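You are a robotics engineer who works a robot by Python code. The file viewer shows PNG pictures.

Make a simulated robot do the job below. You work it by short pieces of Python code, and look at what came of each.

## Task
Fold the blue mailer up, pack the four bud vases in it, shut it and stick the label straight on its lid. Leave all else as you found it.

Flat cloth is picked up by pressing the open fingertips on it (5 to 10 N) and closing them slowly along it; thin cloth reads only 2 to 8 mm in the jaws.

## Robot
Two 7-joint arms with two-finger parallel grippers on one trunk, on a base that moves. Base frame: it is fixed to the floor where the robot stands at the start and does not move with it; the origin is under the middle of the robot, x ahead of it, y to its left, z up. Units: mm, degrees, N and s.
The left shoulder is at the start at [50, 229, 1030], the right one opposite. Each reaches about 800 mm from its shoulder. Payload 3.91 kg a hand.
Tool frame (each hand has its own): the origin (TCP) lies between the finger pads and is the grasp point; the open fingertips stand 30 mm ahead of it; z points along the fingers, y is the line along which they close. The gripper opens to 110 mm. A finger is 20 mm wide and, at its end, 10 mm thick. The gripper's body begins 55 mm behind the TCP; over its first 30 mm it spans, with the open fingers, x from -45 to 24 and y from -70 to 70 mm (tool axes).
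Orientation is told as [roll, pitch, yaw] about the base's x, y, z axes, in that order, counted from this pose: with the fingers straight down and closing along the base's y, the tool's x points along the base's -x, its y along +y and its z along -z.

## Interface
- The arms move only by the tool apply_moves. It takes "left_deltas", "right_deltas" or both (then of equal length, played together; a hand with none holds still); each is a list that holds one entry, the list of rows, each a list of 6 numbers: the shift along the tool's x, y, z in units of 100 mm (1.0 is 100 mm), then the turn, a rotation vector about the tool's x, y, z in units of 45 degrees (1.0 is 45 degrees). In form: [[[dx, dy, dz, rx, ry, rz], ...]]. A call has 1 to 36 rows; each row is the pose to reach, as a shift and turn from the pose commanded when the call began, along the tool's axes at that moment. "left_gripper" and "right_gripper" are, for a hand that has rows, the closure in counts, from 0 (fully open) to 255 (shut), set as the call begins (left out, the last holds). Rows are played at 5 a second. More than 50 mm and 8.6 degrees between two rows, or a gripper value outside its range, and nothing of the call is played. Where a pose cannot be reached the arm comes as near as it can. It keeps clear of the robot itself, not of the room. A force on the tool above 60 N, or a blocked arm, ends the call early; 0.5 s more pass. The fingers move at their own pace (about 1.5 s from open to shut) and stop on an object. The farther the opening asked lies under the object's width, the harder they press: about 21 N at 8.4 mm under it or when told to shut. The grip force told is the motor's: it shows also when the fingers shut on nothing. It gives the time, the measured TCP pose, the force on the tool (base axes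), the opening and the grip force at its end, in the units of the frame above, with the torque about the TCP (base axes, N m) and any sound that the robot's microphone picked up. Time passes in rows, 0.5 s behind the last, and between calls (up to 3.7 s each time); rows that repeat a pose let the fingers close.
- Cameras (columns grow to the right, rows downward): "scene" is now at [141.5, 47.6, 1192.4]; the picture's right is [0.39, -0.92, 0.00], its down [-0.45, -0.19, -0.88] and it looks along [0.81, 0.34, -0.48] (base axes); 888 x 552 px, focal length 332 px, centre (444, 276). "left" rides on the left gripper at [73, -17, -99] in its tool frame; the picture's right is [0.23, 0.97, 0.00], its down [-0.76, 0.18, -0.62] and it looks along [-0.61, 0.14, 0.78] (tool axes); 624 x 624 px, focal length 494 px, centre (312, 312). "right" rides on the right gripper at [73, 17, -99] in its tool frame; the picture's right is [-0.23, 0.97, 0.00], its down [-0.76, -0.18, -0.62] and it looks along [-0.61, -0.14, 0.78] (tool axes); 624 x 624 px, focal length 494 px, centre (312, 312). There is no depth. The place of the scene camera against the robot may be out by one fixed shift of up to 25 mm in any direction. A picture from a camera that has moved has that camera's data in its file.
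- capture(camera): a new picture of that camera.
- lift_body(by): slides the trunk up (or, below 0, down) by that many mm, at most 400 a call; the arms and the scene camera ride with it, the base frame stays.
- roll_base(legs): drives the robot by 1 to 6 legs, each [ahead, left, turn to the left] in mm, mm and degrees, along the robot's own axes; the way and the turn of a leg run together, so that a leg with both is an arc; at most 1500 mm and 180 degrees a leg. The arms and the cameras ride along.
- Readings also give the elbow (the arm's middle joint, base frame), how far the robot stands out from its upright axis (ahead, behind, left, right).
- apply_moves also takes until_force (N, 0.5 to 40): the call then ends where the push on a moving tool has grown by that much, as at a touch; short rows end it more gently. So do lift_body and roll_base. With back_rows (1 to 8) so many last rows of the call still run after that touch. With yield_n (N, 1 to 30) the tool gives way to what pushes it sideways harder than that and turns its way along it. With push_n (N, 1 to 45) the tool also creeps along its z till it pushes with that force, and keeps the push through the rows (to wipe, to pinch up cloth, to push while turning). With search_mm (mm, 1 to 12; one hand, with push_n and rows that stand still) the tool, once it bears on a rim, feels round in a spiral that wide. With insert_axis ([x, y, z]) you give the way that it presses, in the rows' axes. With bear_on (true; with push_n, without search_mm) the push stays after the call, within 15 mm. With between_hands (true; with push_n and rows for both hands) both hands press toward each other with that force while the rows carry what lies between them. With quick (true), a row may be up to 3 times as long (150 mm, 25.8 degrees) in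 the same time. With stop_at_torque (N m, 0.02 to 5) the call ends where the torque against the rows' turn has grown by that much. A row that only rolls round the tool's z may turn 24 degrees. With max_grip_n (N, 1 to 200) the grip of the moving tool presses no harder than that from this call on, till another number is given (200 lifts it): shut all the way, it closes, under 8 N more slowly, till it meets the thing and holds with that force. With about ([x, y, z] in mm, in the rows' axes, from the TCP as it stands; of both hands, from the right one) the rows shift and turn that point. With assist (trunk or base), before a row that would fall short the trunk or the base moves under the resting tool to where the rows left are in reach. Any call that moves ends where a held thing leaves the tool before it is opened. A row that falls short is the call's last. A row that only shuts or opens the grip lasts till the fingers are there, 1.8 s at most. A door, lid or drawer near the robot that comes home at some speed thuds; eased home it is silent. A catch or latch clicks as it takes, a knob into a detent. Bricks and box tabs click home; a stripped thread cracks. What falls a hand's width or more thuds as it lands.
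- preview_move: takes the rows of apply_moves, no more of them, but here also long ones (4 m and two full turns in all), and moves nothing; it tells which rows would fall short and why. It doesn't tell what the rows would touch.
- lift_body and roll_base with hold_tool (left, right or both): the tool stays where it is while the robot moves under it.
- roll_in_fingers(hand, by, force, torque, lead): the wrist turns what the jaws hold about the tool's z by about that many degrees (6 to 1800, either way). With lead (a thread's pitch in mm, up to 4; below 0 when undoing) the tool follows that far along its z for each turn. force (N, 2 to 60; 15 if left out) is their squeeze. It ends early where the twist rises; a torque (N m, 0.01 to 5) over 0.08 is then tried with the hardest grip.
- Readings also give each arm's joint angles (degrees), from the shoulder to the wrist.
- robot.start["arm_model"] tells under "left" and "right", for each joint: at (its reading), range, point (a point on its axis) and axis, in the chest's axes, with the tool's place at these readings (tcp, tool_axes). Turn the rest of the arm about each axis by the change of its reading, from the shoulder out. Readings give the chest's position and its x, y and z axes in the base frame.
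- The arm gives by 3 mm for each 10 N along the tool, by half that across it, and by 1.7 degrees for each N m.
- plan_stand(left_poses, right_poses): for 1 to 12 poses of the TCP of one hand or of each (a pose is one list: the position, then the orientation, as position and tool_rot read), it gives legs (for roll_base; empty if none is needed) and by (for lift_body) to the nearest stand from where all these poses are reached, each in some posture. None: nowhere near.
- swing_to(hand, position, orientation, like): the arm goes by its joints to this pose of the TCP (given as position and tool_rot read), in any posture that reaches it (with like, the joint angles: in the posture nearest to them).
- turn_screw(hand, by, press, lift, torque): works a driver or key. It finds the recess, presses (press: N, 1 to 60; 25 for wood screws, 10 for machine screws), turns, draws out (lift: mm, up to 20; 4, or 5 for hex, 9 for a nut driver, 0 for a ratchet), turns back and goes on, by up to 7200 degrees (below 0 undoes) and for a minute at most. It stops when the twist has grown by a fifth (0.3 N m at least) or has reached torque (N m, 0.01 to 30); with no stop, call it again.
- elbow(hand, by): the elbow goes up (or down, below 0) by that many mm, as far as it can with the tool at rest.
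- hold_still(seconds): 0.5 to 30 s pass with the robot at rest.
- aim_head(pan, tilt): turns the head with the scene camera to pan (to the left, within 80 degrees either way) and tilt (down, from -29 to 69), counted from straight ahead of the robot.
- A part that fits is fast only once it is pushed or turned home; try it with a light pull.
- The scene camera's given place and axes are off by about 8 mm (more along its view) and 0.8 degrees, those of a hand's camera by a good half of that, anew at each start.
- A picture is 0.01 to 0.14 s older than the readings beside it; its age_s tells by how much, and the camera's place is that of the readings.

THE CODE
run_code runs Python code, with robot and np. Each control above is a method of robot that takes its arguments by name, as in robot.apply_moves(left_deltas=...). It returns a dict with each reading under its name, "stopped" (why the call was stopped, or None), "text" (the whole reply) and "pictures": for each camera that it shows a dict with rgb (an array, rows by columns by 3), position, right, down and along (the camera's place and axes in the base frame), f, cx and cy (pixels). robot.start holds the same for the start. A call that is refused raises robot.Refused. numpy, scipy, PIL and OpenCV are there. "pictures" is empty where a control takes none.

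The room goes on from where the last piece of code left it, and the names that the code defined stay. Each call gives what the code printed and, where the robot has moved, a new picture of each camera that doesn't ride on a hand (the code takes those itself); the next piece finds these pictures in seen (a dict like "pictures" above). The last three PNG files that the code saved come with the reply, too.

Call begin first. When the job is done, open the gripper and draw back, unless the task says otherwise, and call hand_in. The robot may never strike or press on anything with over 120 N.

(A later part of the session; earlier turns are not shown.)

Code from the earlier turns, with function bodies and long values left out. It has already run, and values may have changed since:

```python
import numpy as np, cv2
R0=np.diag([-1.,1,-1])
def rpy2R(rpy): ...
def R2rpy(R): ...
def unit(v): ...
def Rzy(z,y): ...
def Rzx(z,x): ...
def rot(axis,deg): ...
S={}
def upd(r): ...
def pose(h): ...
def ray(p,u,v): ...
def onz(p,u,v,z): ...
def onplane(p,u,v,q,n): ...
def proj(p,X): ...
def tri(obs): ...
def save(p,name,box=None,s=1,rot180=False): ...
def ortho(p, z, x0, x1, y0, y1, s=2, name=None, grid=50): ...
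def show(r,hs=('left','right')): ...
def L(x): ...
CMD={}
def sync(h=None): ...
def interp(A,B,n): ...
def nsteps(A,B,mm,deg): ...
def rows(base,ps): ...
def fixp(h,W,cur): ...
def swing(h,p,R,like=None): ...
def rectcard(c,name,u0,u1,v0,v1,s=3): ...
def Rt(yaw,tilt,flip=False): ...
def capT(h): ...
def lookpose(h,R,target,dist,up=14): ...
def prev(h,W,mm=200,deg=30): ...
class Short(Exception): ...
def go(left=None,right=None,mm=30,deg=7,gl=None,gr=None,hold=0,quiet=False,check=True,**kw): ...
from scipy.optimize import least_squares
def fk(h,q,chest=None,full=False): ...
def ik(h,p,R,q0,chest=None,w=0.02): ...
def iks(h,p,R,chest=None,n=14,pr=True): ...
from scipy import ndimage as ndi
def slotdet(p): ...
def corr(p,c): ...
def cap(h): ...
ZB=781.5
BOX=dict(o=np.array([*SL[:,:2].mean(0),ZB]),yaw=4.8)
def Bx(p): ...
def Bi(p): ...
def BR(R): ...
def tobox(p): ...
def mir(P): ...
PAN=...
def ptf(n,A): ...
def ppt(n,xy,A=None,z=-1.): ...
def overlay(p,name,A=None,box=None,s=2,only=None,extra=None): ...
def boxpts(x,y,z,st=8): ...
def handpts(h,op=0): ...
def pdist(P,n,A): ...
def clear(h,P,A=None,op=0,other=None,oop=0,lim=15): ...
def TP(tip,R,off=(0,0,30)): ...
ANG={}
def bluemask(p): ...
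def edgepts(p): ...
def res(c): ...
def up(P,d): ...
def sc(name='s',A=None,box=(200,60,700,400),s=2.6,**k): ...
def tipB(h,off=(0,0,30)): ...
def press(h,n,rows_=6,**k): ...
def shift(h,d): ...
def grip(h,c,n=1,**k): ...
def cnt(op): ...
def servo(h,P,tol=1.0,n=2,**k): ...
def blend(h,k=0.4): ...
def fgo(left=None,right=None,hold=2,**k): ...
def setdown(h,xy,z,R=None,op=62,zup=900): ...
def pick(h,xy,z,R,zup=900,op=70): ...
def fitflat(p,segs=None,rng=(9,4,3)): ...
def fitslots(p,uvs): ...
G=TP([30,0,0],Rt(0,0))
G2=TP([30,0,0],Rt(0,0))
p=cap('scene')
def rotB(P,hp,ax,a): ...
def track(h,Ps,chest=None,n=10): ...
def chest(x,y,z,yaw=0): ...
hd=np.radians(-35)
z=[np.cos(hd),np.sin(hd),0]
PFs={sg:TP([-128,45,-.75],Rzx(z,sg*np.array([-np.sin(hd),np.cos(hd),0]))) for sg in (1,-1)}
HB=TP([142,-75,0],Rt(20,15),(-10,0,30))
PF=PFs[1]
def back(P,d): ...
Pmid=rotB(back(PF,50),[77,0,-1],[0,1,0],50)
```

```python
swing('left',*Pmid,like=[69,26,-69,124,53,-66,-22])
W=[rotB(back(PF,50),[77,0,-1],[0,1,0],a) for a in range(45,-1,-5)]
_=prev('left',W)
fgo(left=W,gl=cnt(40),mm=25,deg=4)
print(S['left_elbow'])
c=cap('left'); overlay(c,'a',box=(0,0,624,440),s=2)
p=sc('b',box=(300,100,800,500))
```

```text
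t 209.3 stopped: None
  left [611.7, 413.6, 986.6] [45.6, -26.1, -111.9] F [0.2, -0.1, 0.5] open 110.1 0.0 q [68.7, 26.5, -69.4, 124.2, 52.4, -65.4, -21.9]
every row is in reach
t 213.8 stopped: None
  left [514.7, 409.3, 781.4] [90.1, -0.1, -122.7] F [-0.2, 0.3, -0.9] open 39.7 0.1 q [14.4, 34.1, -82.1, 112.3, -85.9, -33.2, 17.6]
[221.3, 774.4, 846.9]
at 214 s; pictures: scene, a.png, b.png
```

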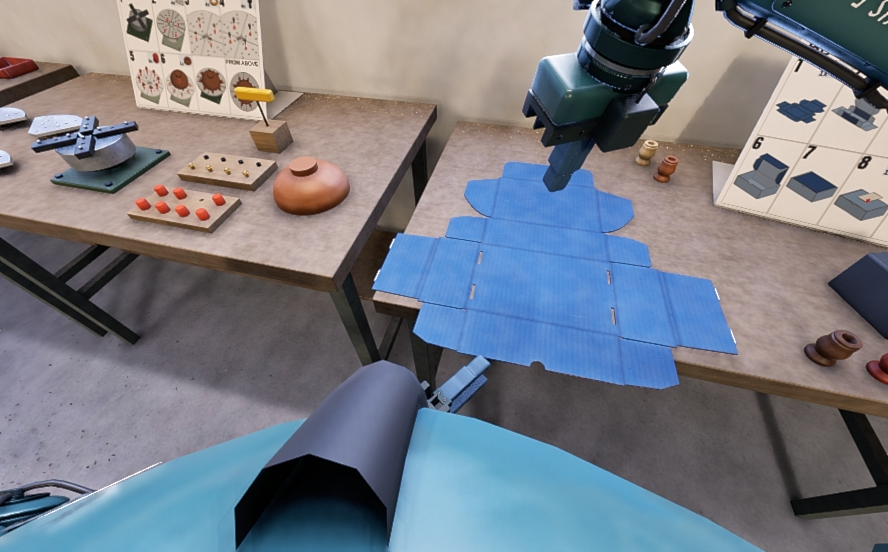

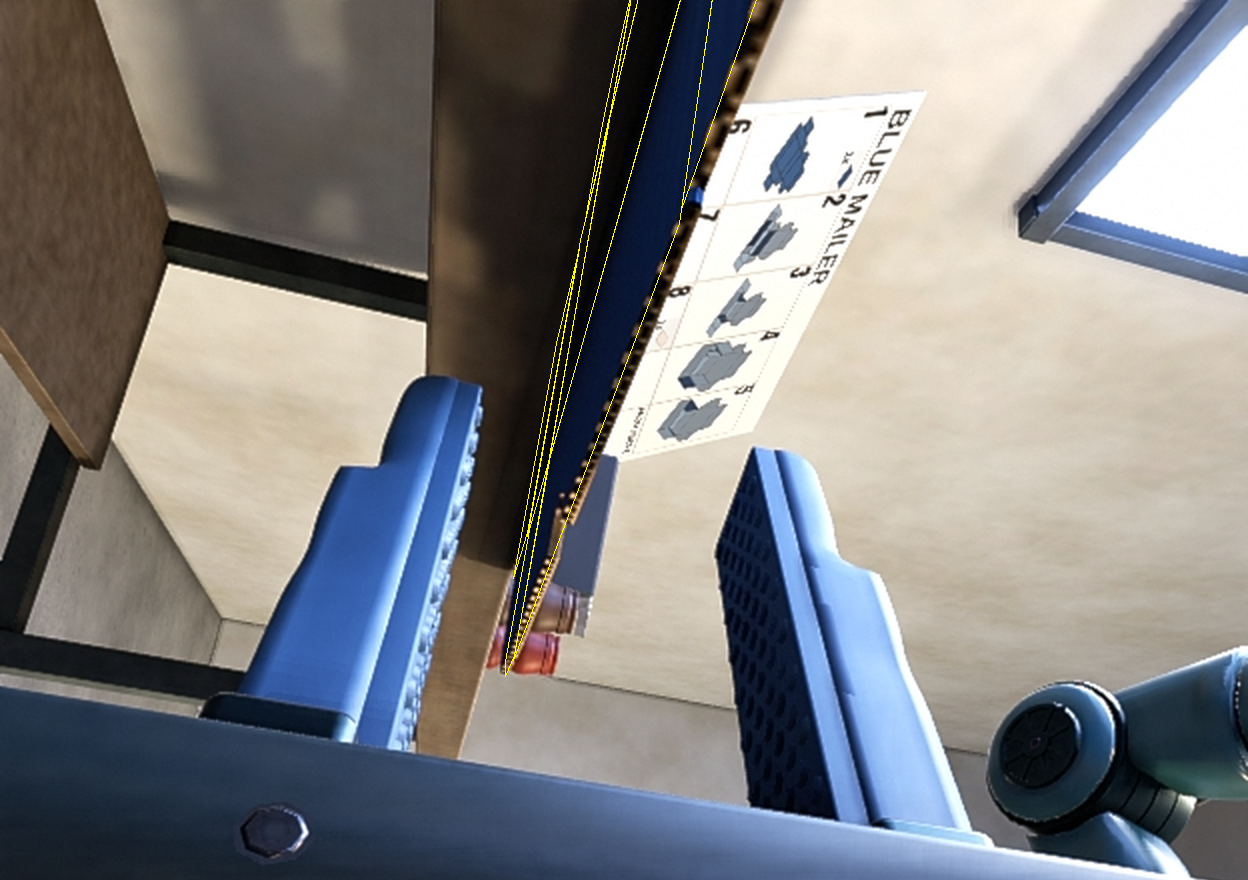

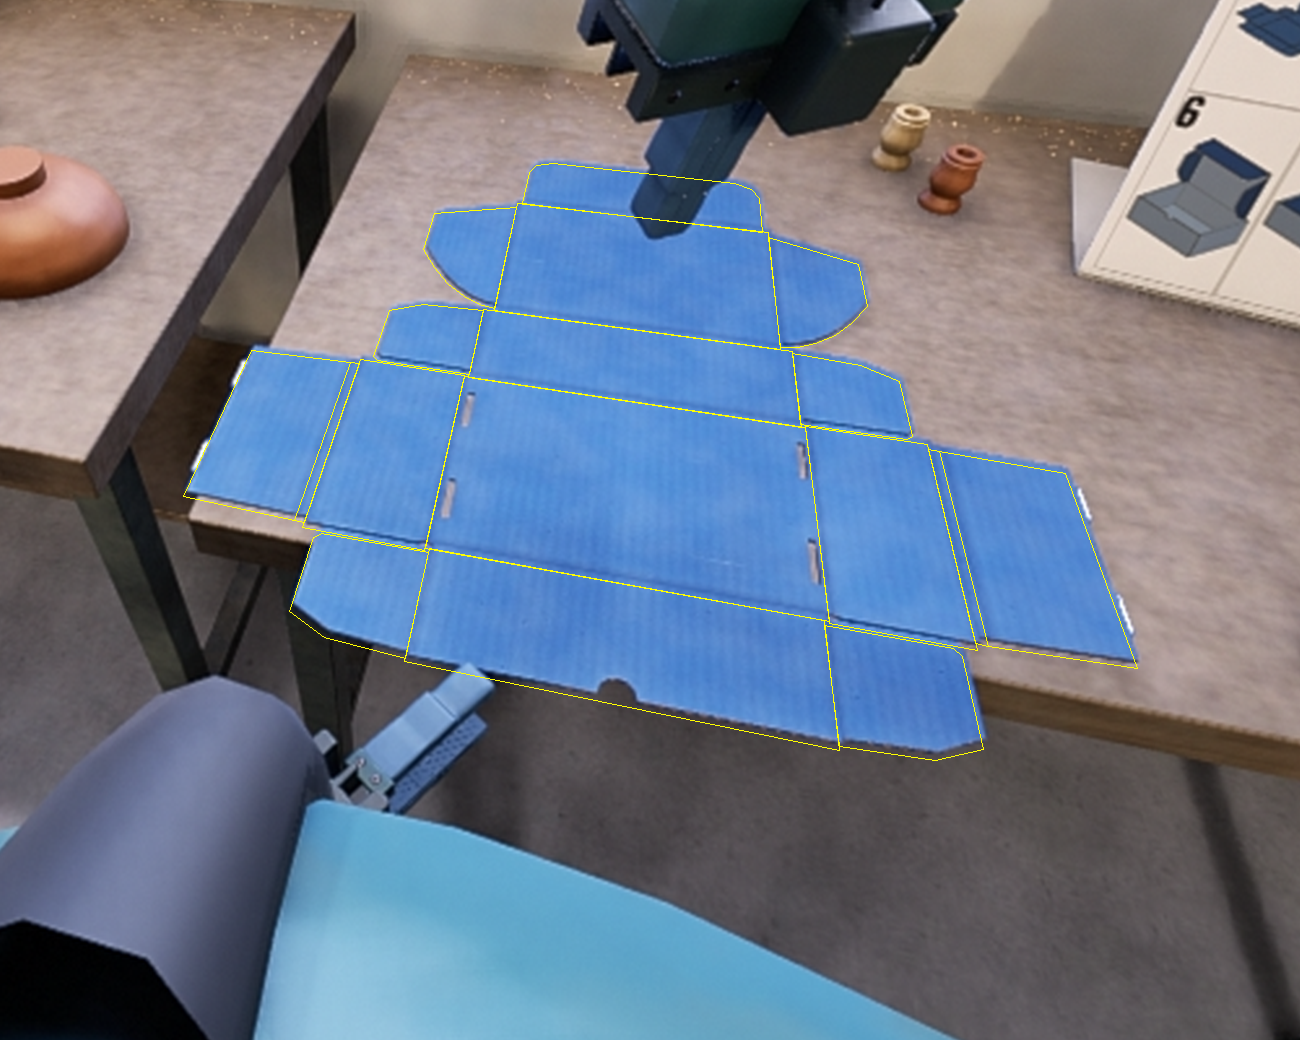

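```python
def slotfit(p,upd_=True):
    im=p['rgb'].astype(float); b=im[...,2]-im[...,0]; Q=np.array([[40.6,-112],[-40.6,-112],[40.6,112],[-40.6,112]]); uvs=[]
    for q in Q:
        u,v=np.round(proj(p,Bx([*q,0]))).astype(int); best=None
        if 15<u<b.shape[1]-15 and 15<v<b.shape[0]-15:
            loc=np.median(b[max(v-35,0):v+35,max(u-35,0):u+35]); lab,n=ndi.label(b<loc*0.5)
            for i in np.unique(lab[max(v-20,0):v+20,max(u-20,0):u+20]):
                if i==0: continue
                ys,xs=np.nonzero(lab==i)
                if 20<len(ys)<2500:
                    P=Bi(np.array([onz(p,x+.5,y+.5,ZB) for x,y in zip(xs,ys)]))
                    if 27<np.ptp(P[:,0])<37 and np.ptp(P[:,1])<9: best=proj(p,Bx(P.mean(0))); print('slot',q,P.mean(0)[:2])
        uvs.append(best)
    if upd_ and sum(u is not None for u in uvs)>=2: fitslots(p,uvs)
fgo(right=[lookpose('right',Rt(20,25),Bx([0,0,0]),340)])
c=cap('right'); slotfit(c); overlay(c,'a',box=(0,0,624,440),s=2)
```

```text
t 214.9 stopped: None
  right [687.8, 301.3, 1000.2] [-0.1, 25.2, -160.1] F [0.1, -0.4, 0.1] open 0.1 16.9 q [84.3, 53.1, -70.1, 124.1, -107.2, 93.5, 62.7]
slot [  40.6 -112. ] [  40.1 -111.6]
slot [ -40.6 -112. ] [ -41.3 -111.6]
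slot [ 40.6 112. ] [ 40.  112.6]
slot [-40.6 112. ] [-40.9 112.7]
{'o': array([711.5, 327.4, 781.5]), 'yaw': np.float64(2.359658779441191)}
at 215 s; pictures: scene, a.png
```

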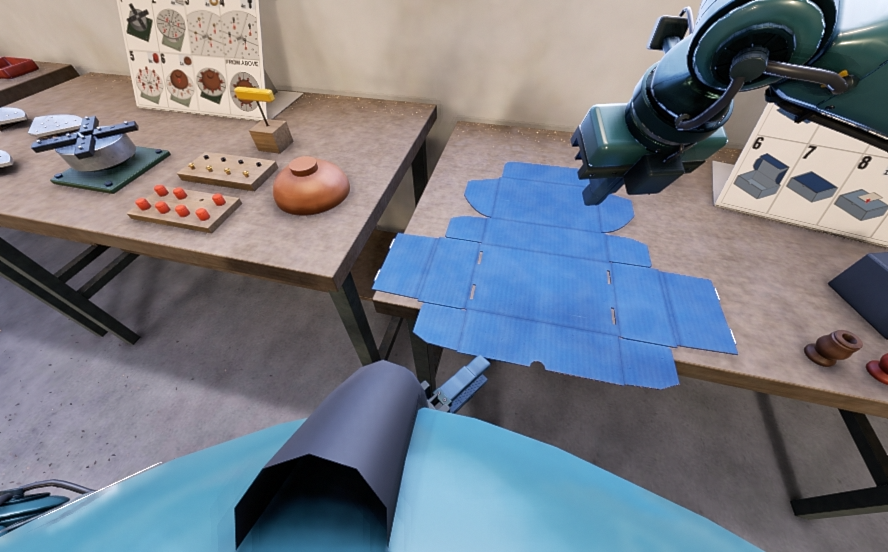

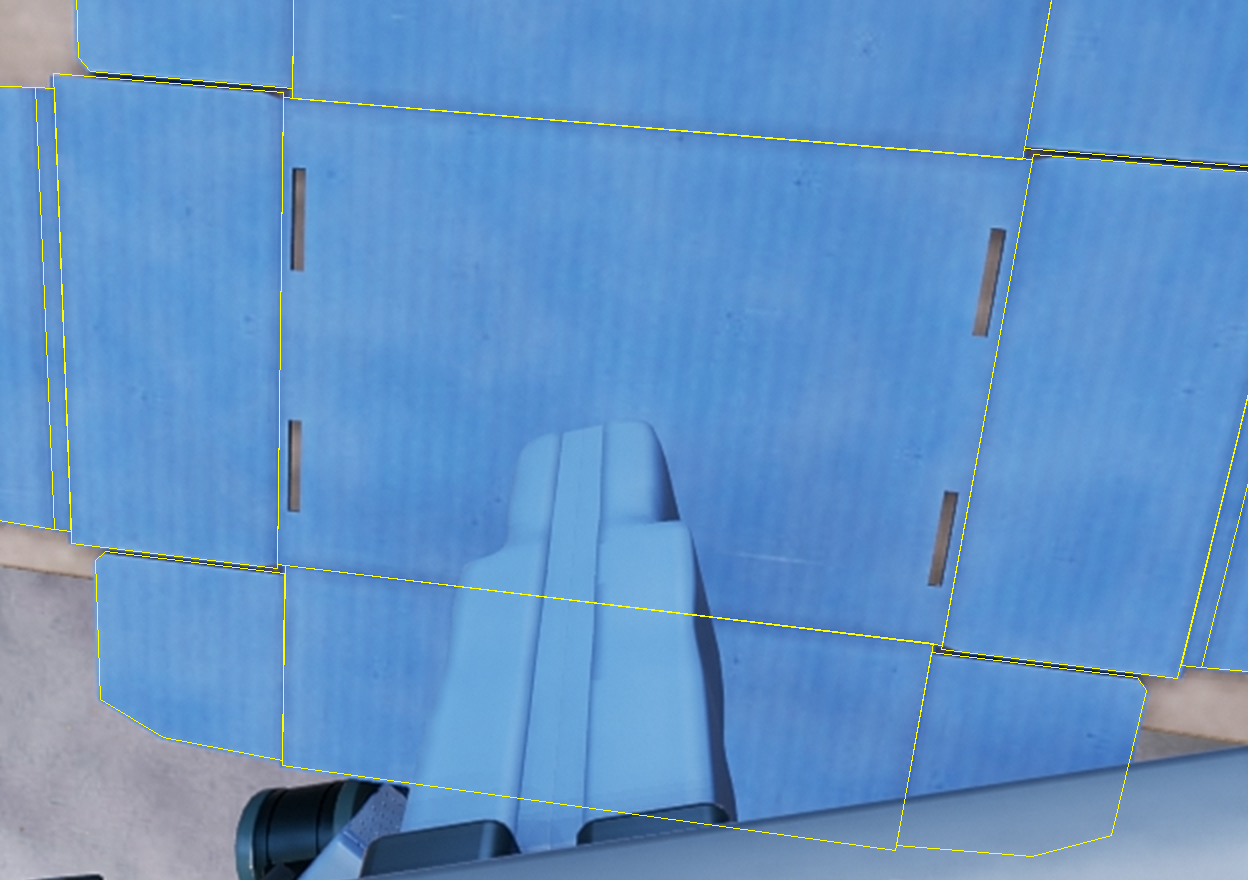

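```python
def hold(h,P,n=12,pre=60):
    fgo(**{h:[up(P,pre),up(P,8)]},quiet=True)
    r=go(**{h:[up(P,-8)]},mm=1.5,until_force=3,quiet=True)
    assert r['stopped']
    r=upd(robot.apply_moves(**{h+'_deltas':[[[0,0,0,0,0,0]]*6]},push_n=n,bear_on=True)); show(r,[h])
    p,R=pose(h); CMD[h]=(p+R[:,2]*0.55*n,R)
def unhold(h,d=60):
    p,R=CMD[h]; go(**{h:[(p+np.array([0,0,d])-R[:,2]*8,R)]},hold=2,quiet=True); sync(h)
HB=TP([143,-60,0],Rt(20,6),(-10,0,30)); iks('right',*HB,n=4)
PF=TP([-126,45,-.75],Rzx(z,np.array([-np.sin(hd),np.cos(hd),0])))
for a in (70,80): print(a,clear('right',rotB(HB,[77,0,-1],[0,1,0],-a),A={'B':a},other=PF,lim=40))
hold('right',HB,12)
fgo(left=[PF],mm=12)
grip('left',255,max_grip_n=15); grip('left',255,n=2)
BK=([77,0,-1],[0,1,0])
for a0,a1 in ((0,10),(10,20)):
    go(left=[rotB(PF,*BK,a) for a in np.arange(a0+2.5,a1+.1,2.5)],hold=4); print('  torque',S['left_ft_torque'],'right F',S['right_force'])
```

```text
right [ 80.  33. -93.  60. -95.  73.  21.] margin 42 elbow [ 615.   84. 1060.]
   right [  51.   -8.   22.   60.  -20. -102.  158.] margin 13 elbow [553. 261. 930.]
   right [ 60. -19.  49.  60. 133.  94. -34.] margin 4 elbow [550. 316. 969.]
70 {'BODY:base': 27.9, 'f:B': -0.0, 'f:lid': 1.0, 'zf': 58.1, 'zb': 28.0, 'hands': 90.0}
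80 {'BODY:base': 14.2, 'BODY:F': 20.6, 'f:B': -0.0, 'f:lid': 1.0, 'zf': 60.8, 'zb': 14.0, 'hands': 78.0}
  >> ["stopped in row 7 (right hand): the force on the tool changed by as much as was asked; the commanded pose now lies on the row's line, as far along as the tool got"]
t 220.8 stopped: None
  right [863.5, 275.3, 813.2] [-0.1, 6.0, -157.6] F [-1.5, -1.5, 11.9] open 0.1 16.8 q [72.9, 32.4, -77.7, 59.4, -105.7, 79.7, 19.1]
t 223.2 stopped: None
  left [558.2, 381.8, 780.2] [90.1, -0.1, -122.6] F [-0.2, -0.1, 0.8] open 39.7 0.2 q [17.7, 26.4, -79.9, 105.6, -80.2, -30.3, 14.3]
t 224.8 stopped: None
  left [558.3, 382.2, 780.2] [90.4, 0.1, -122.8] F [0.1, -1.4, 2.0] open 2.9 21.2 q [17.7, 26.3, -79.9, 105.3, -80.7, -30.2, 14.6]
t 225.3 stopped: None
  left [558.4, 382.3, 780.2] [90.3, 0.0, -122.8] F [-0.9, -1.5, 0.2] open 2.9 12.6 q [17.7, 26.3, -79.8, 105.4, -80.3, -30.2, 14.3]
t 227.0 stopped: None
  left [561.4, 384.9, 820.9] [81.6, -5.7, -122.3] F [-1.3, 1.4, -0.7] open 2.9 12.3 q [25.8, 28.6, -82.3, 117.3, -43.7, -36.4, -9.2]
  torque [-0.01, 0.07, 0.01] right F [-2.2, -1.6, 11.9]
t 228.7 stopped: None
  left [569.9, 385.4, 858.2] [73.1, -11.3, -121.1] F [-2.5, 0.8, -0.4] open 2.9 12.8 q [37.1, 28.1, -83.9, 124.8, -17.8, -47.3, -17.0]
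  torque [0.08, 0.09, 0.01] right F [-2.1, -1.9, 11.6]
at 229 s; pictures: scene
```

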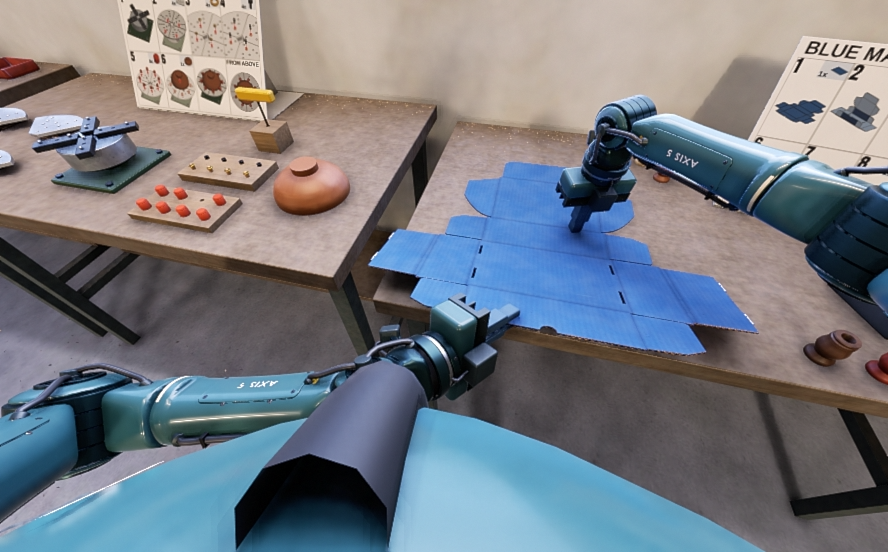

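```python
def armclear(h,A,pre=None,q=None):
    _,_,pts=fk(h,S[h+'_joint angles'] if q is None else q,full=True); el,wr=pts[3],pts[5]
    P=np.array([wr+(el-wr)*t for t in np.linspace(0,1,20)]); rad=np.linspace(48,65,20)
    if pre is not None: P=np.array([pre((x,np.eye(3)))[0] for x in P])
    out={}
    for n in PAN:
        d=min(pdist(Bi(x)[None],n,A)-r for x,r in zip(P,rad))
        if d<50: out[n]=round(float(d))
    return out
print(S['right_elbow'])
r=upd(robot.elbow(hand='right',by=150)); show(r); print(S['right_elbow'])
for a in (50,60,70,80): print(a,armclear('right',{'B':a},lambda P:rotB(P,*BK,-a)))
```

```text
[609.2, 84.8, 1033.3]
t 230.6 stopped: None
  left [570.2, 385.1, 858.4] [73.2, -11.3, -121.1] F [-2.9, 0.5, 0.1] open 2.9 12.5 q [37.1, 28.0, -84.0, 124.6, -18.1, -47.2, -16.8]
  right [865.8, 275.4, 813.7] [0.1, 6.2, -157.7] F [-0.9, -1.8, 11.8] open 0.1 16.5 q [102.7, 21.7, -145.5, 59.5, -49.4, 50.6, 12.3]
[622.8, 138.2, 1156.8]
50 {}
60 {}
70 {'F': 23, 'eFR': 25}
80 {'F': -5, 'eFR': -2}
at 231 s; pictures: scene
```

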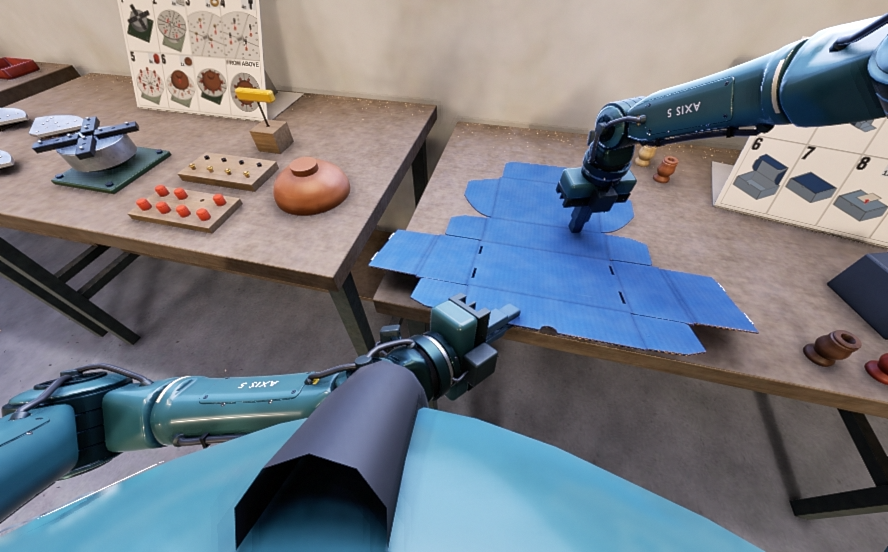

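```python
for a0,a1 in ((20,40),(40,57.5),(57.5,72.5)):
    go(left=[rotB(PF,*BK,a) for a in np.arange(a0+2.5,a1+.1,2.5)],hold=4); print('  torque',S['left_ft_torque'],'right F',S['right_force'])
    if np.linalg.norm(S['left_force'])>10: break
```

```text
t 233.1 stopped: None
  left [608.3, 386.8, 928.0] [55.3, -21.5, -116.1] F [-4.5, 2.1, 1.5] open 2.9 12.6 q [58.2, 23.9, -76.8, 124.1, 27.9, -59.4, -20.6]
  !! err left [-3.5  1.3  1. ] 0.4
  torque [0.15, 0.15, -0.02] right F [0.8, -1.3, 11.3]
t 235.4 stopped: None
  left [661.3, 389.3, 973.9] [37.9, -29.0, -108.7] F [-2.5, 0.7, 1.0] open 2.9 12.6 q [70.4, 18.0, -69.6, 107.6, 61.2, -64.3, -28.8]
  !! err left [-2.6  1.6  1.3] 0.4
  torque [0.03, 0.16, -0.18] right F [0.8, -2.1, 10.7]
t 237.5 stopped: None
  left [715.6, 390.1, 999.2] [21.2, -33.3, -99.9] F [-2.5, 0.9, 1.4] open 2.9 13.1 q [76.8, 9.0, -64.8, 83.4, 80.9, -72.7, -39.9]
  torque [-0.04, 0.1, -0.21] right F [0.4, -1.2, 10.3]
at 238 s; pictures: scene
```

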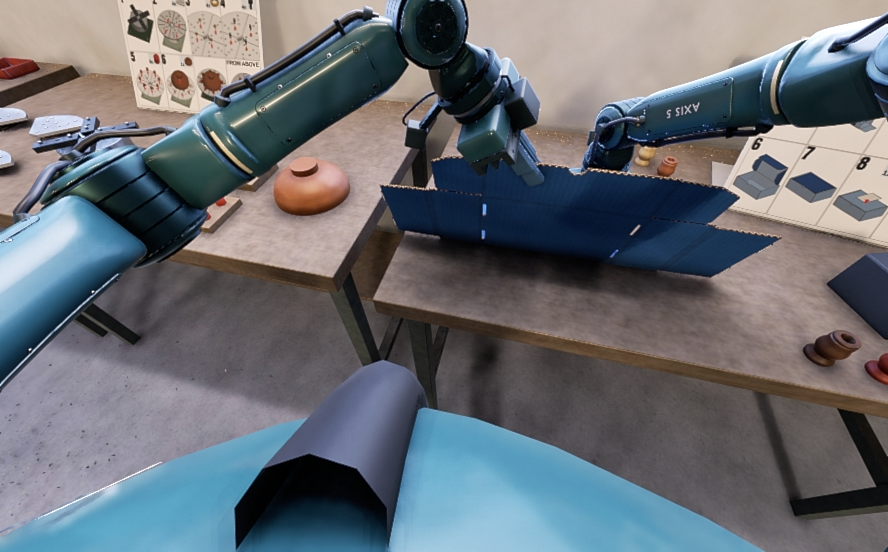

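```python
unhold('right',100)
go(right=[(np.array([820,150,1000.]),Rt(45,15)),(np.array([760,-10,980.]),Rt(75,50))],gr=0,hold=2)
print(S['left_force'],S['left_ft_torque'])
for a0,a1 in ((72.5,60),(60,50),(50,40),(40,30)):
    go(left=[rotB(PF,*BK,a) for a in np.arange(a0-2.5,a1-.1,-2.5)],hold=4); print('  torque',S['left_ft_torque'])
c=cap('right'); save(c,'a',(0,0,624,440),2)
```

```text
t 242.1 stopped: None
  right [760.8, -10.5, 979.0] [-0.2, 50.0, -105.1] F [0.0, 0.1, 0.2] open 109.8 0.1 q [113.1, 88.9, -115.0, 73.6, -39.7, 77.7, -81.6]
[-0.8, -1.2, 0.1] [0.01, -0.12, -0.02]
t 244.8 stopped: None
  left [672.3, 388.7, 978.7] [34.9, -29.9, -107.0] F [-0.3, 0.6, -0.6] open 2.9 12.6 q [72.7, 16.8, -69.5, 103.9, 65.8, -64.9, -29.9]
  torque [0.01, -0.07, 0.01]
t 246.5 stopped: None
  left [638.7, 386.4, 954.1] [45.3, -26.3, -111.8] F [0.6, 0.0, -0.5] open 2.9 12.7 q [67.2, 21.0, -73.3, 116.0, 48.5, -61.5, -23.2]
  torque [0.07, -0.04, 0.11]
t 248.2 stopped: None
  left [611.7, 386.8, 926.2] [55.3, -21.8, -115.9] F [0.0, -0.9, -0.3] open 2.9 12.9 q [59.4, 24.0, -77.6, 124.0, 27.9, -58.9, -19.4]
  torque [0.03, -0.01, -0.02]
t 249.9 stopped: None
  left [588.0, 384.5, 893.7] [64.6, -16.6, -119.0] F [-0.4, -0.4, 0.7] open 2.9 12.6 q [49.2, 26.2, -82.1, 127.2, 5.1, -55.1, -18.0]
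  torque [-0.03, -0.04, -0.03]
at 250 s; pictures: scene, a.png
```

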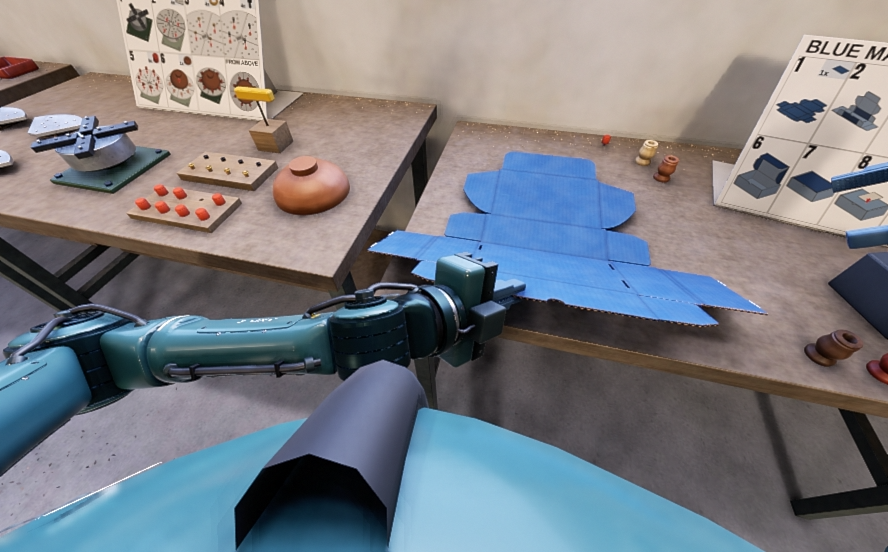

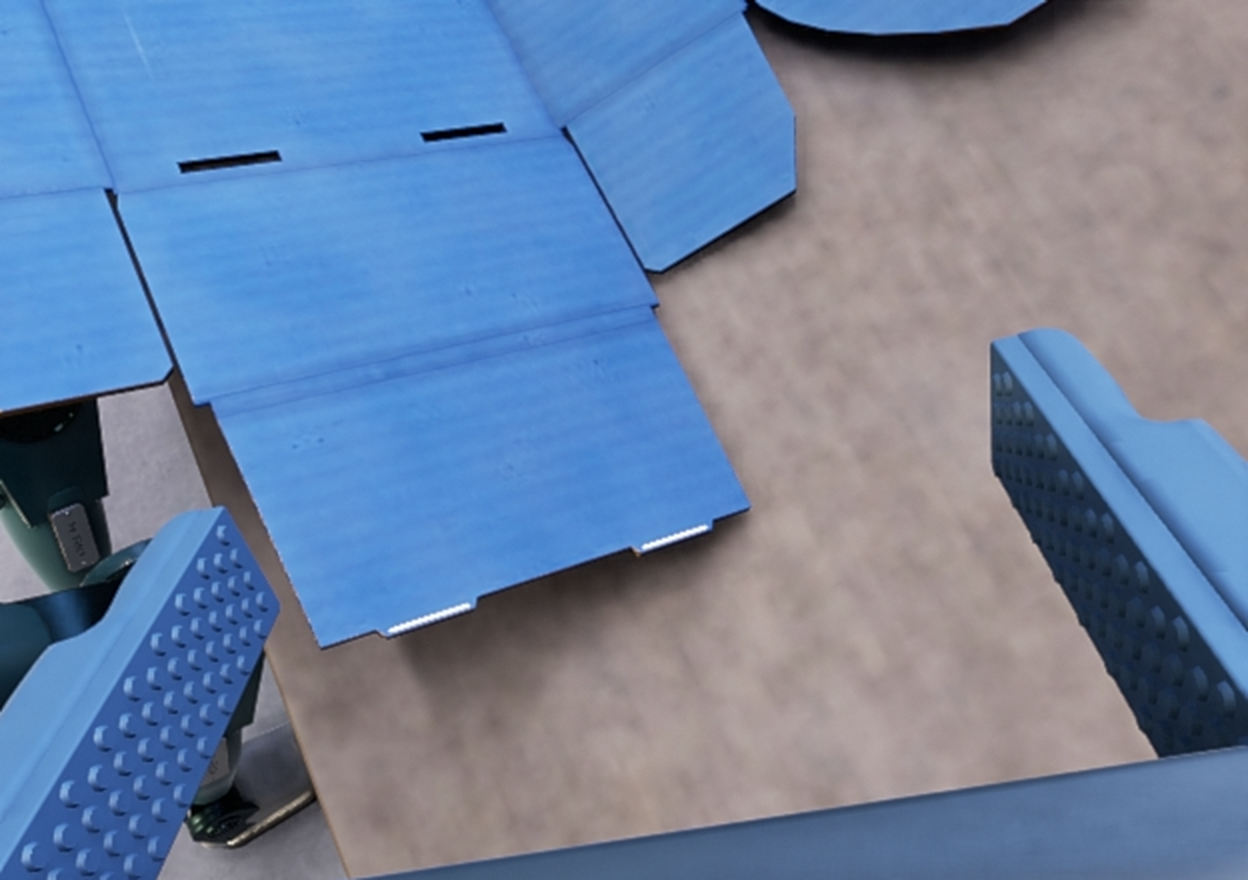

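```python
go(left=[rotB(PF,*BK,a) for a in np.arange(27.5,-.1,-2.5)],hold=4)
def fitang(obs,names,pose_=False,A=None,apply=True):
    """obs: list of (picture, panel, (X,Y), (u,v))"""
    A=dict(ANG if A is None else A)
    def res(x):
        B=dict(A); B.update(zip(names,x[:len(names)])); o,yaw=BOX['o'],BOX['yaw']
        if pose_: o=np.array([*x[-3:-1],ZB]); yaw=x[-1]
        return np.concatenate([proj(p,o+rot([0,0,1],yaw)@ppt(n,xy,B))-np.array(uv) for p,n,xy,uv in obs])
    x0=[A.get(n,0) for n in names]+([*BOX['o'][:2],BOX['yaw']] if pose_ else [])
    s=least_squares(res,x0,loss='soft_l1'); print(dict(zip(names+['x','y','yaw'],np.round(s.x,1).tolist())),'res',np.round(s.fun,1))
    if apply:
        ANG.update(zip(names,[float(v) for v in s.x]))
        if pose_: BOX.update(o=np.array([*s.x[-3:-1],ZB]),yaw=s.x[-1])
ANG={'B':35}
p=sc('a',box=(300,50,800,450))
fgo(right=[lookpose('right',Rt(80,70),Bx([170,-100,70]),330)])
c=cap('right'); overlay(c,'b',box=(0,0,624,440),s=2)
```

```text
t 253.2 stopped: None
  left [557.9, 384.1, 780.8] [90.1, -0.1, -122.8] F [-0.1, -0.4, 1.2] open 2.9 12.6 q [17.0, 26.6, -78.9, 105.8, -80.3, -29.3, 13.9]
t 254.7 stopped: None
  right [868.6, 65.8, 976.0] [-0.1, 69.9, -100.2] F [0.6, 0.3, 0.2] open 109.8 0.0 q [90.8, 59.3, -114.1, 36.5, -0.1, 85.4, -102.5]
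at 255 s; pictures: scene, a.png, b.png
```

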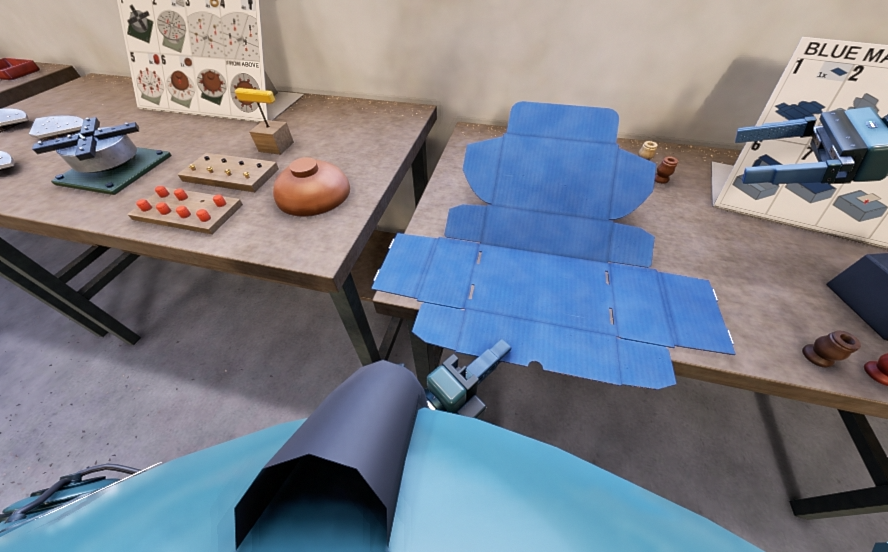

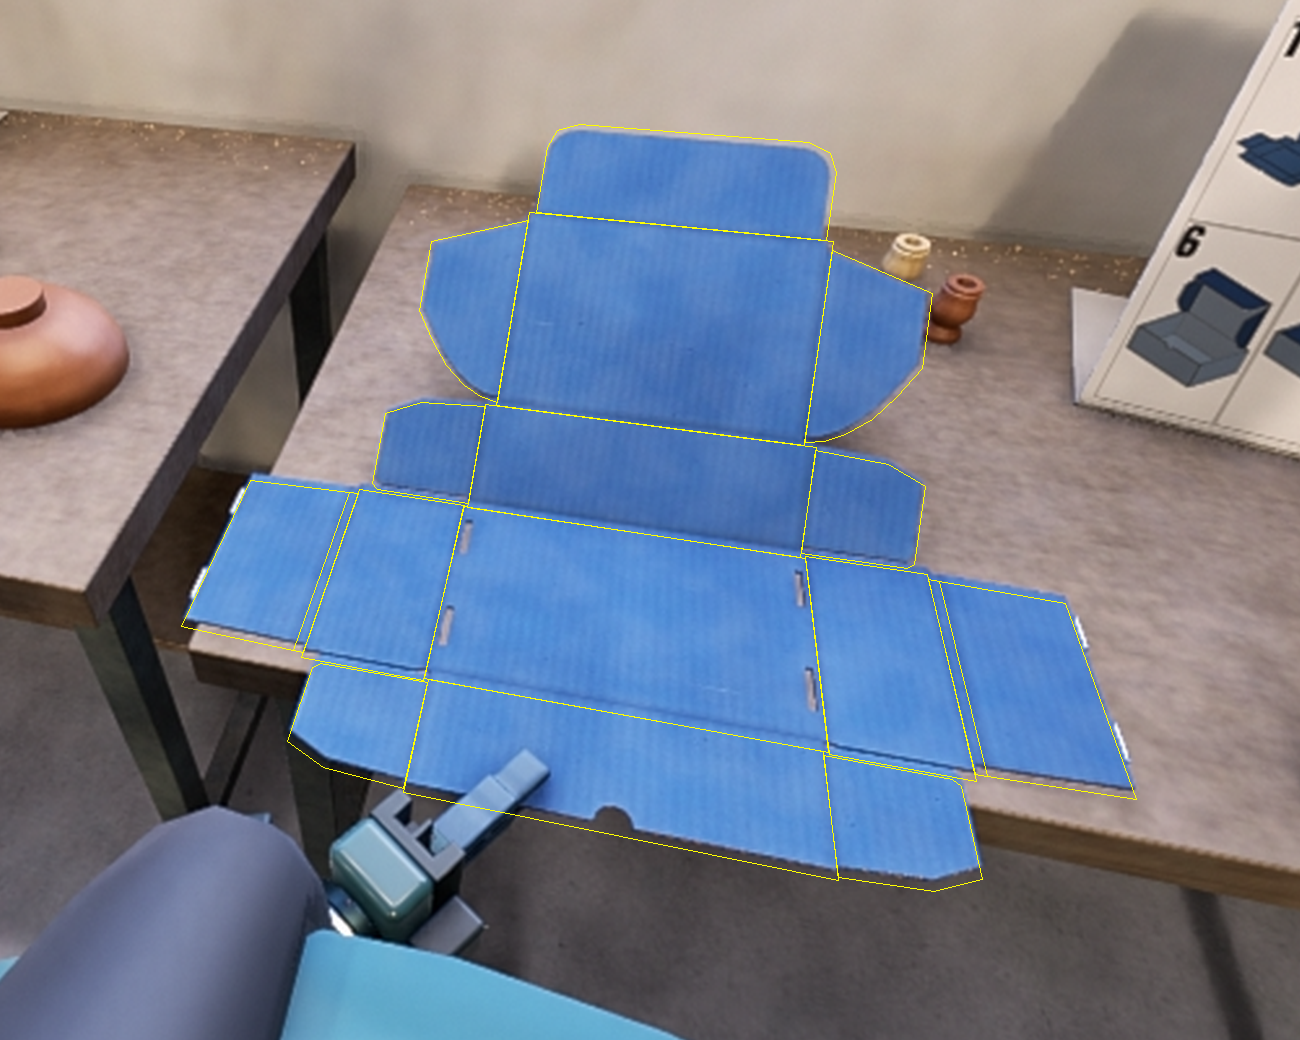

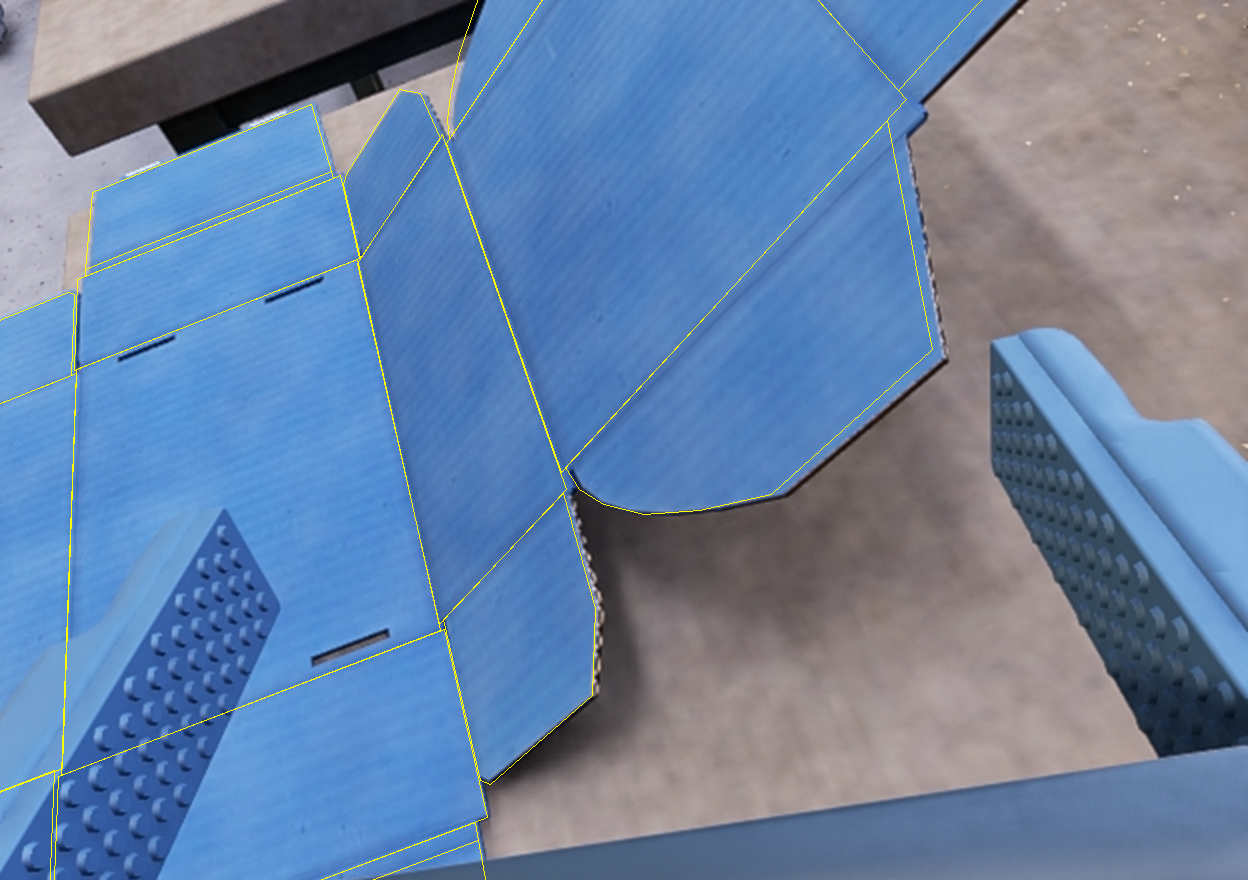

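```python
ANG.update(B=35,lid=-2)
FK=([-77,0,-1],[0,1,0])
for a in (90,120,135): print(a,clear('left',rotB(PF,*FK,a),A=dict(ANG,F=a),op=3,lim=30))
_=prev('left',[rotB(PF,*FK,a) for a in range(10,131,10)])
fgo(right=[(np.array([700,60,1000.]),Rt(75,55))],quiet=True)
for a0,a1 in ((0,15),(15,30),(30,60),(60,90),(90,120)):
    go(left=[rotB(PF,*FK,a) for a in np.arange(a0+5,a1+.1,5)],hold=4); print('  torque',S['left_ft_torque'])
    if np.linalg.norm(S['left_force'])>12: break
c=cap('right'); overlay(c,'b',A=dict(ANG,F=a1),box=(0,0,624,440),s=2)
```

```text
90 {'f:F': 0.2, 'BODY:F': 25.9, 'BODY:eFL': 22.9, 'zf': 42.3, 'zb': 82.0}
120 {'f:F': 0.2, 'BODY:F': 25.9, 'BODY:eFL': 22.9, 'zf': 30.6, 'zb': 55.0}
135 {'BODY:base': 23.5, 'f:F': 0.2, 'BODY:F': 25.9, 'BODY:eFL': 22.9, 'BODY:oL': 24.0, 'zf': 21.3, 'zb': 23.0}
every row is in reach
t 258.1 stopped: None
  left [559.0, 384.2, 800.9] [78.0, -8.4, -121.7] F [0.4, 0.2, 1.6] open 3.0 13.1 q [24.9, 28.2, -81.9, 116.3, -38.9, -36.3, -10.7]
  torque [-0.04, -0.31, 0.12]
t 259.6 stopped: None
  left [567.0, 386.0, 818.3] [65.5, -16.5, -119.1] F [0.2, 0.3, 2.3] open 3.6 12.4 q [37.6, 28.1, -85.1, 122.0, -9.9, -46.7, -15.9]
  torque [0.06, -0.39, 0.19]
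t 261.7 stopped: None
  left [595.4, 385.3, 845.7] [35.9, -29.8, -107.3] F [-0.6, 0.7, 3.6] open 4.1 13.2 q [56.7, 23.8, -80.9, 116.5, 42.4, -56.3, -20.3]
  torque [-0.03, -0.37, -0.01]
t 263.8 stopped: None
  left [632.9, 387.0, 860.1] [1.1, -35.5, -88.2] F [2.0, 2.2, 6.8] open 3.7 12.9 q [64.4, 15.2, -74.4, 92.7, 83.3, -67.8, -32.9]
  !! err left [0.7 0.6 6. ] 1.0
  torque [0.05, -0.4, 0.03]
t 265.9 stopped: None
  left [670.0, 387.8, 849.0] [-35.2, -30.3, -68.5] F [2.7, 0.0, 7.4] open 3.1 11.1 q [67.3, -1.6, -70.0, 51.3, 104.8, -90.1, -44.5]
  !! err left [ 1.1 -0.1  4.9] 0.5
  torque [-0.08, -0.17, -0.01]
at 266 s; pictures: scene, b.png
```

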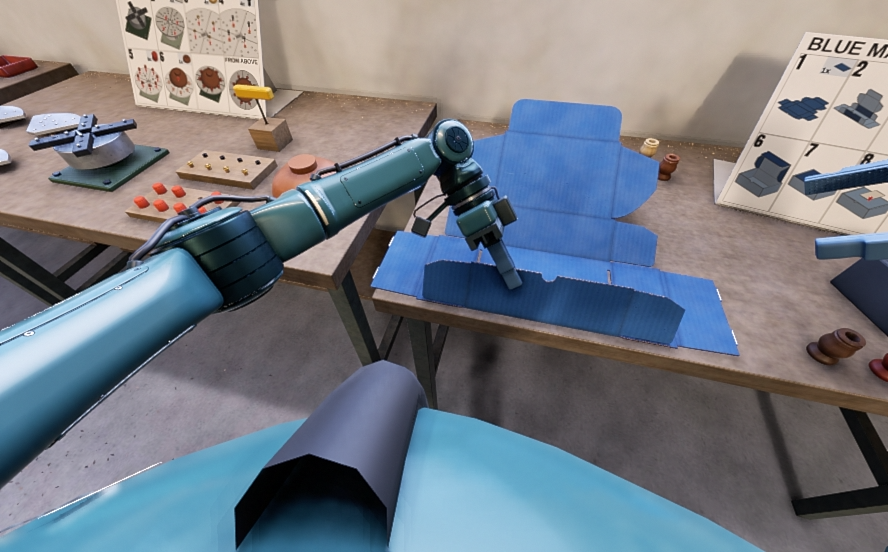

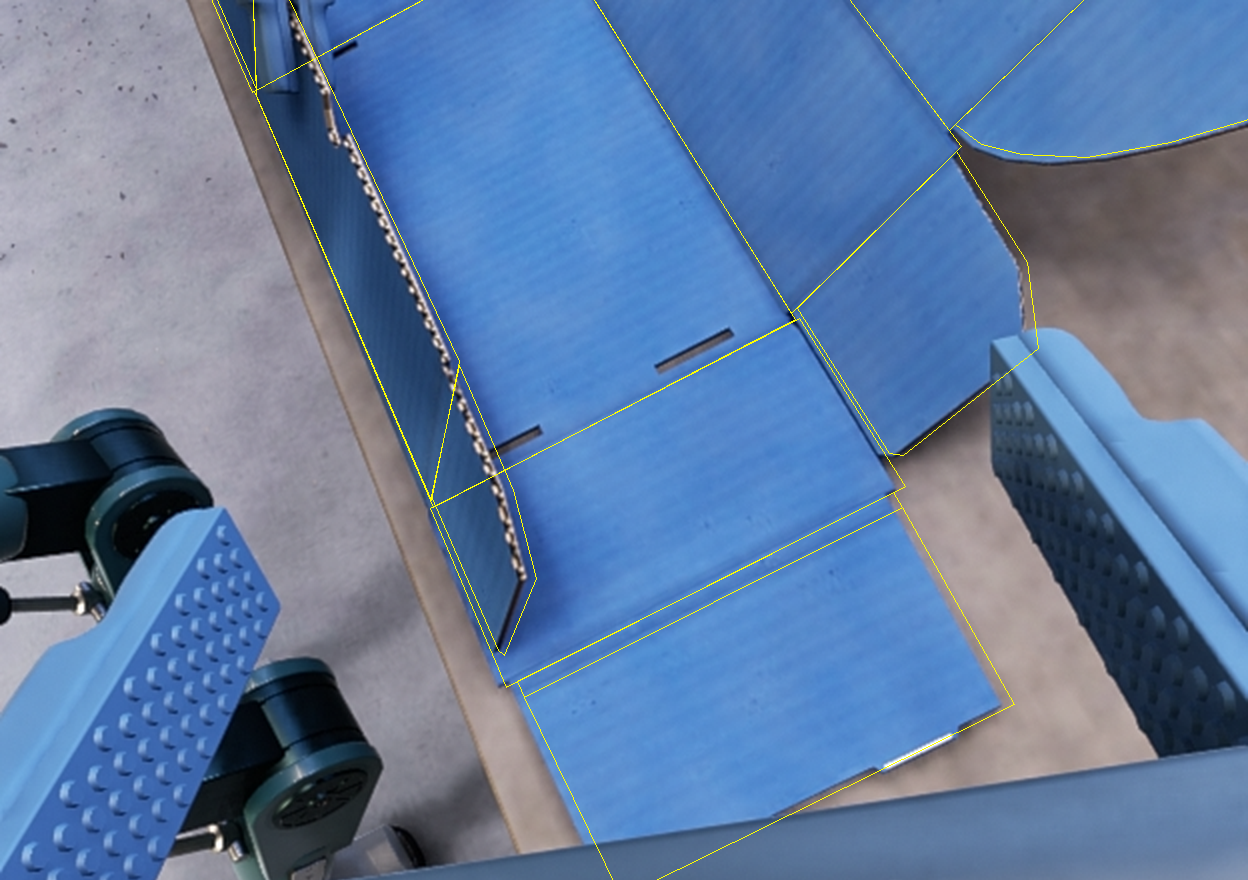

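```python
def upz(P,d): return (P[0]+np.array([0,0,d]),P[1])
for a0,a1 in ((120,105),(105,90),(90,80)):
    go(left=[upz(rotB(PF,*FK,a),3) for a in np.arange(a0-5,a1-.1,-5)],hold=4); print('  torque',S['left_ft_torque'])
grip('left',cnt(50))
fgo(right=[lookpose('right',Rt(85,75),Bx([-60,-100,30]),300)])
c=cap('right'); overlay(c,'b',A=dict(ANG,F=80),box=(0,0,624,440),s=2)
```

```text
t 267.4 stopped: None
  left [649.4, 387.0, 856.0] [-18.2, -34.0, -77.5] F [0.3, -1.0, 4.1] open 2.6 10.6 q [66.4, 8.2, -72.9, 74.8, 97.4, -77.8, -38.5]
  torque [-0.05, -0.12, 0.0]
t 268.9 stopped: None
  left [631.9, 387.5, 859.2] [0.1, -35.1, -87.9] F [-0.3, -0.6, 2.8] open 2.6 11.2 q [65.1, 15.1, -75.1, 92.5, 84.4, -68.2, -32.8]
  torque [0.08, -0.05, 0.0]
t 270.2 stopped: None
  left [617.5, 385.1, 857.2] [12.3, -34.5, -94.6] F [0.1, 0.4, 4.1] open 2.6 12.8 q [64.4, 18.8, -77.9, 102.2, 73.4, -62.1, -28.0]
  torque [0.1, -0.02, 0.01]
t 271.6 stopped: None
  left [617.2, 385.0, 857.1] [12.3, -34.5, -94.6] F [-0.3, 0.0, 0.4] open 50.0 0.1 q [64.4, 18.9, -77.9, 102.3, 73.4, -62.2, -28.0]
t 273.1 stopped: None
  right [653.0, 69.9, 902.8] [0.3, 75.0, -94.9] F [-0.3, -0.4, -0.7] open 109.8 0.0 q [106.6, 99.7, -131.7, 93.1, -12.0, 69.6, -111.8]
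at 273 s; pictures: scene, b.png
```

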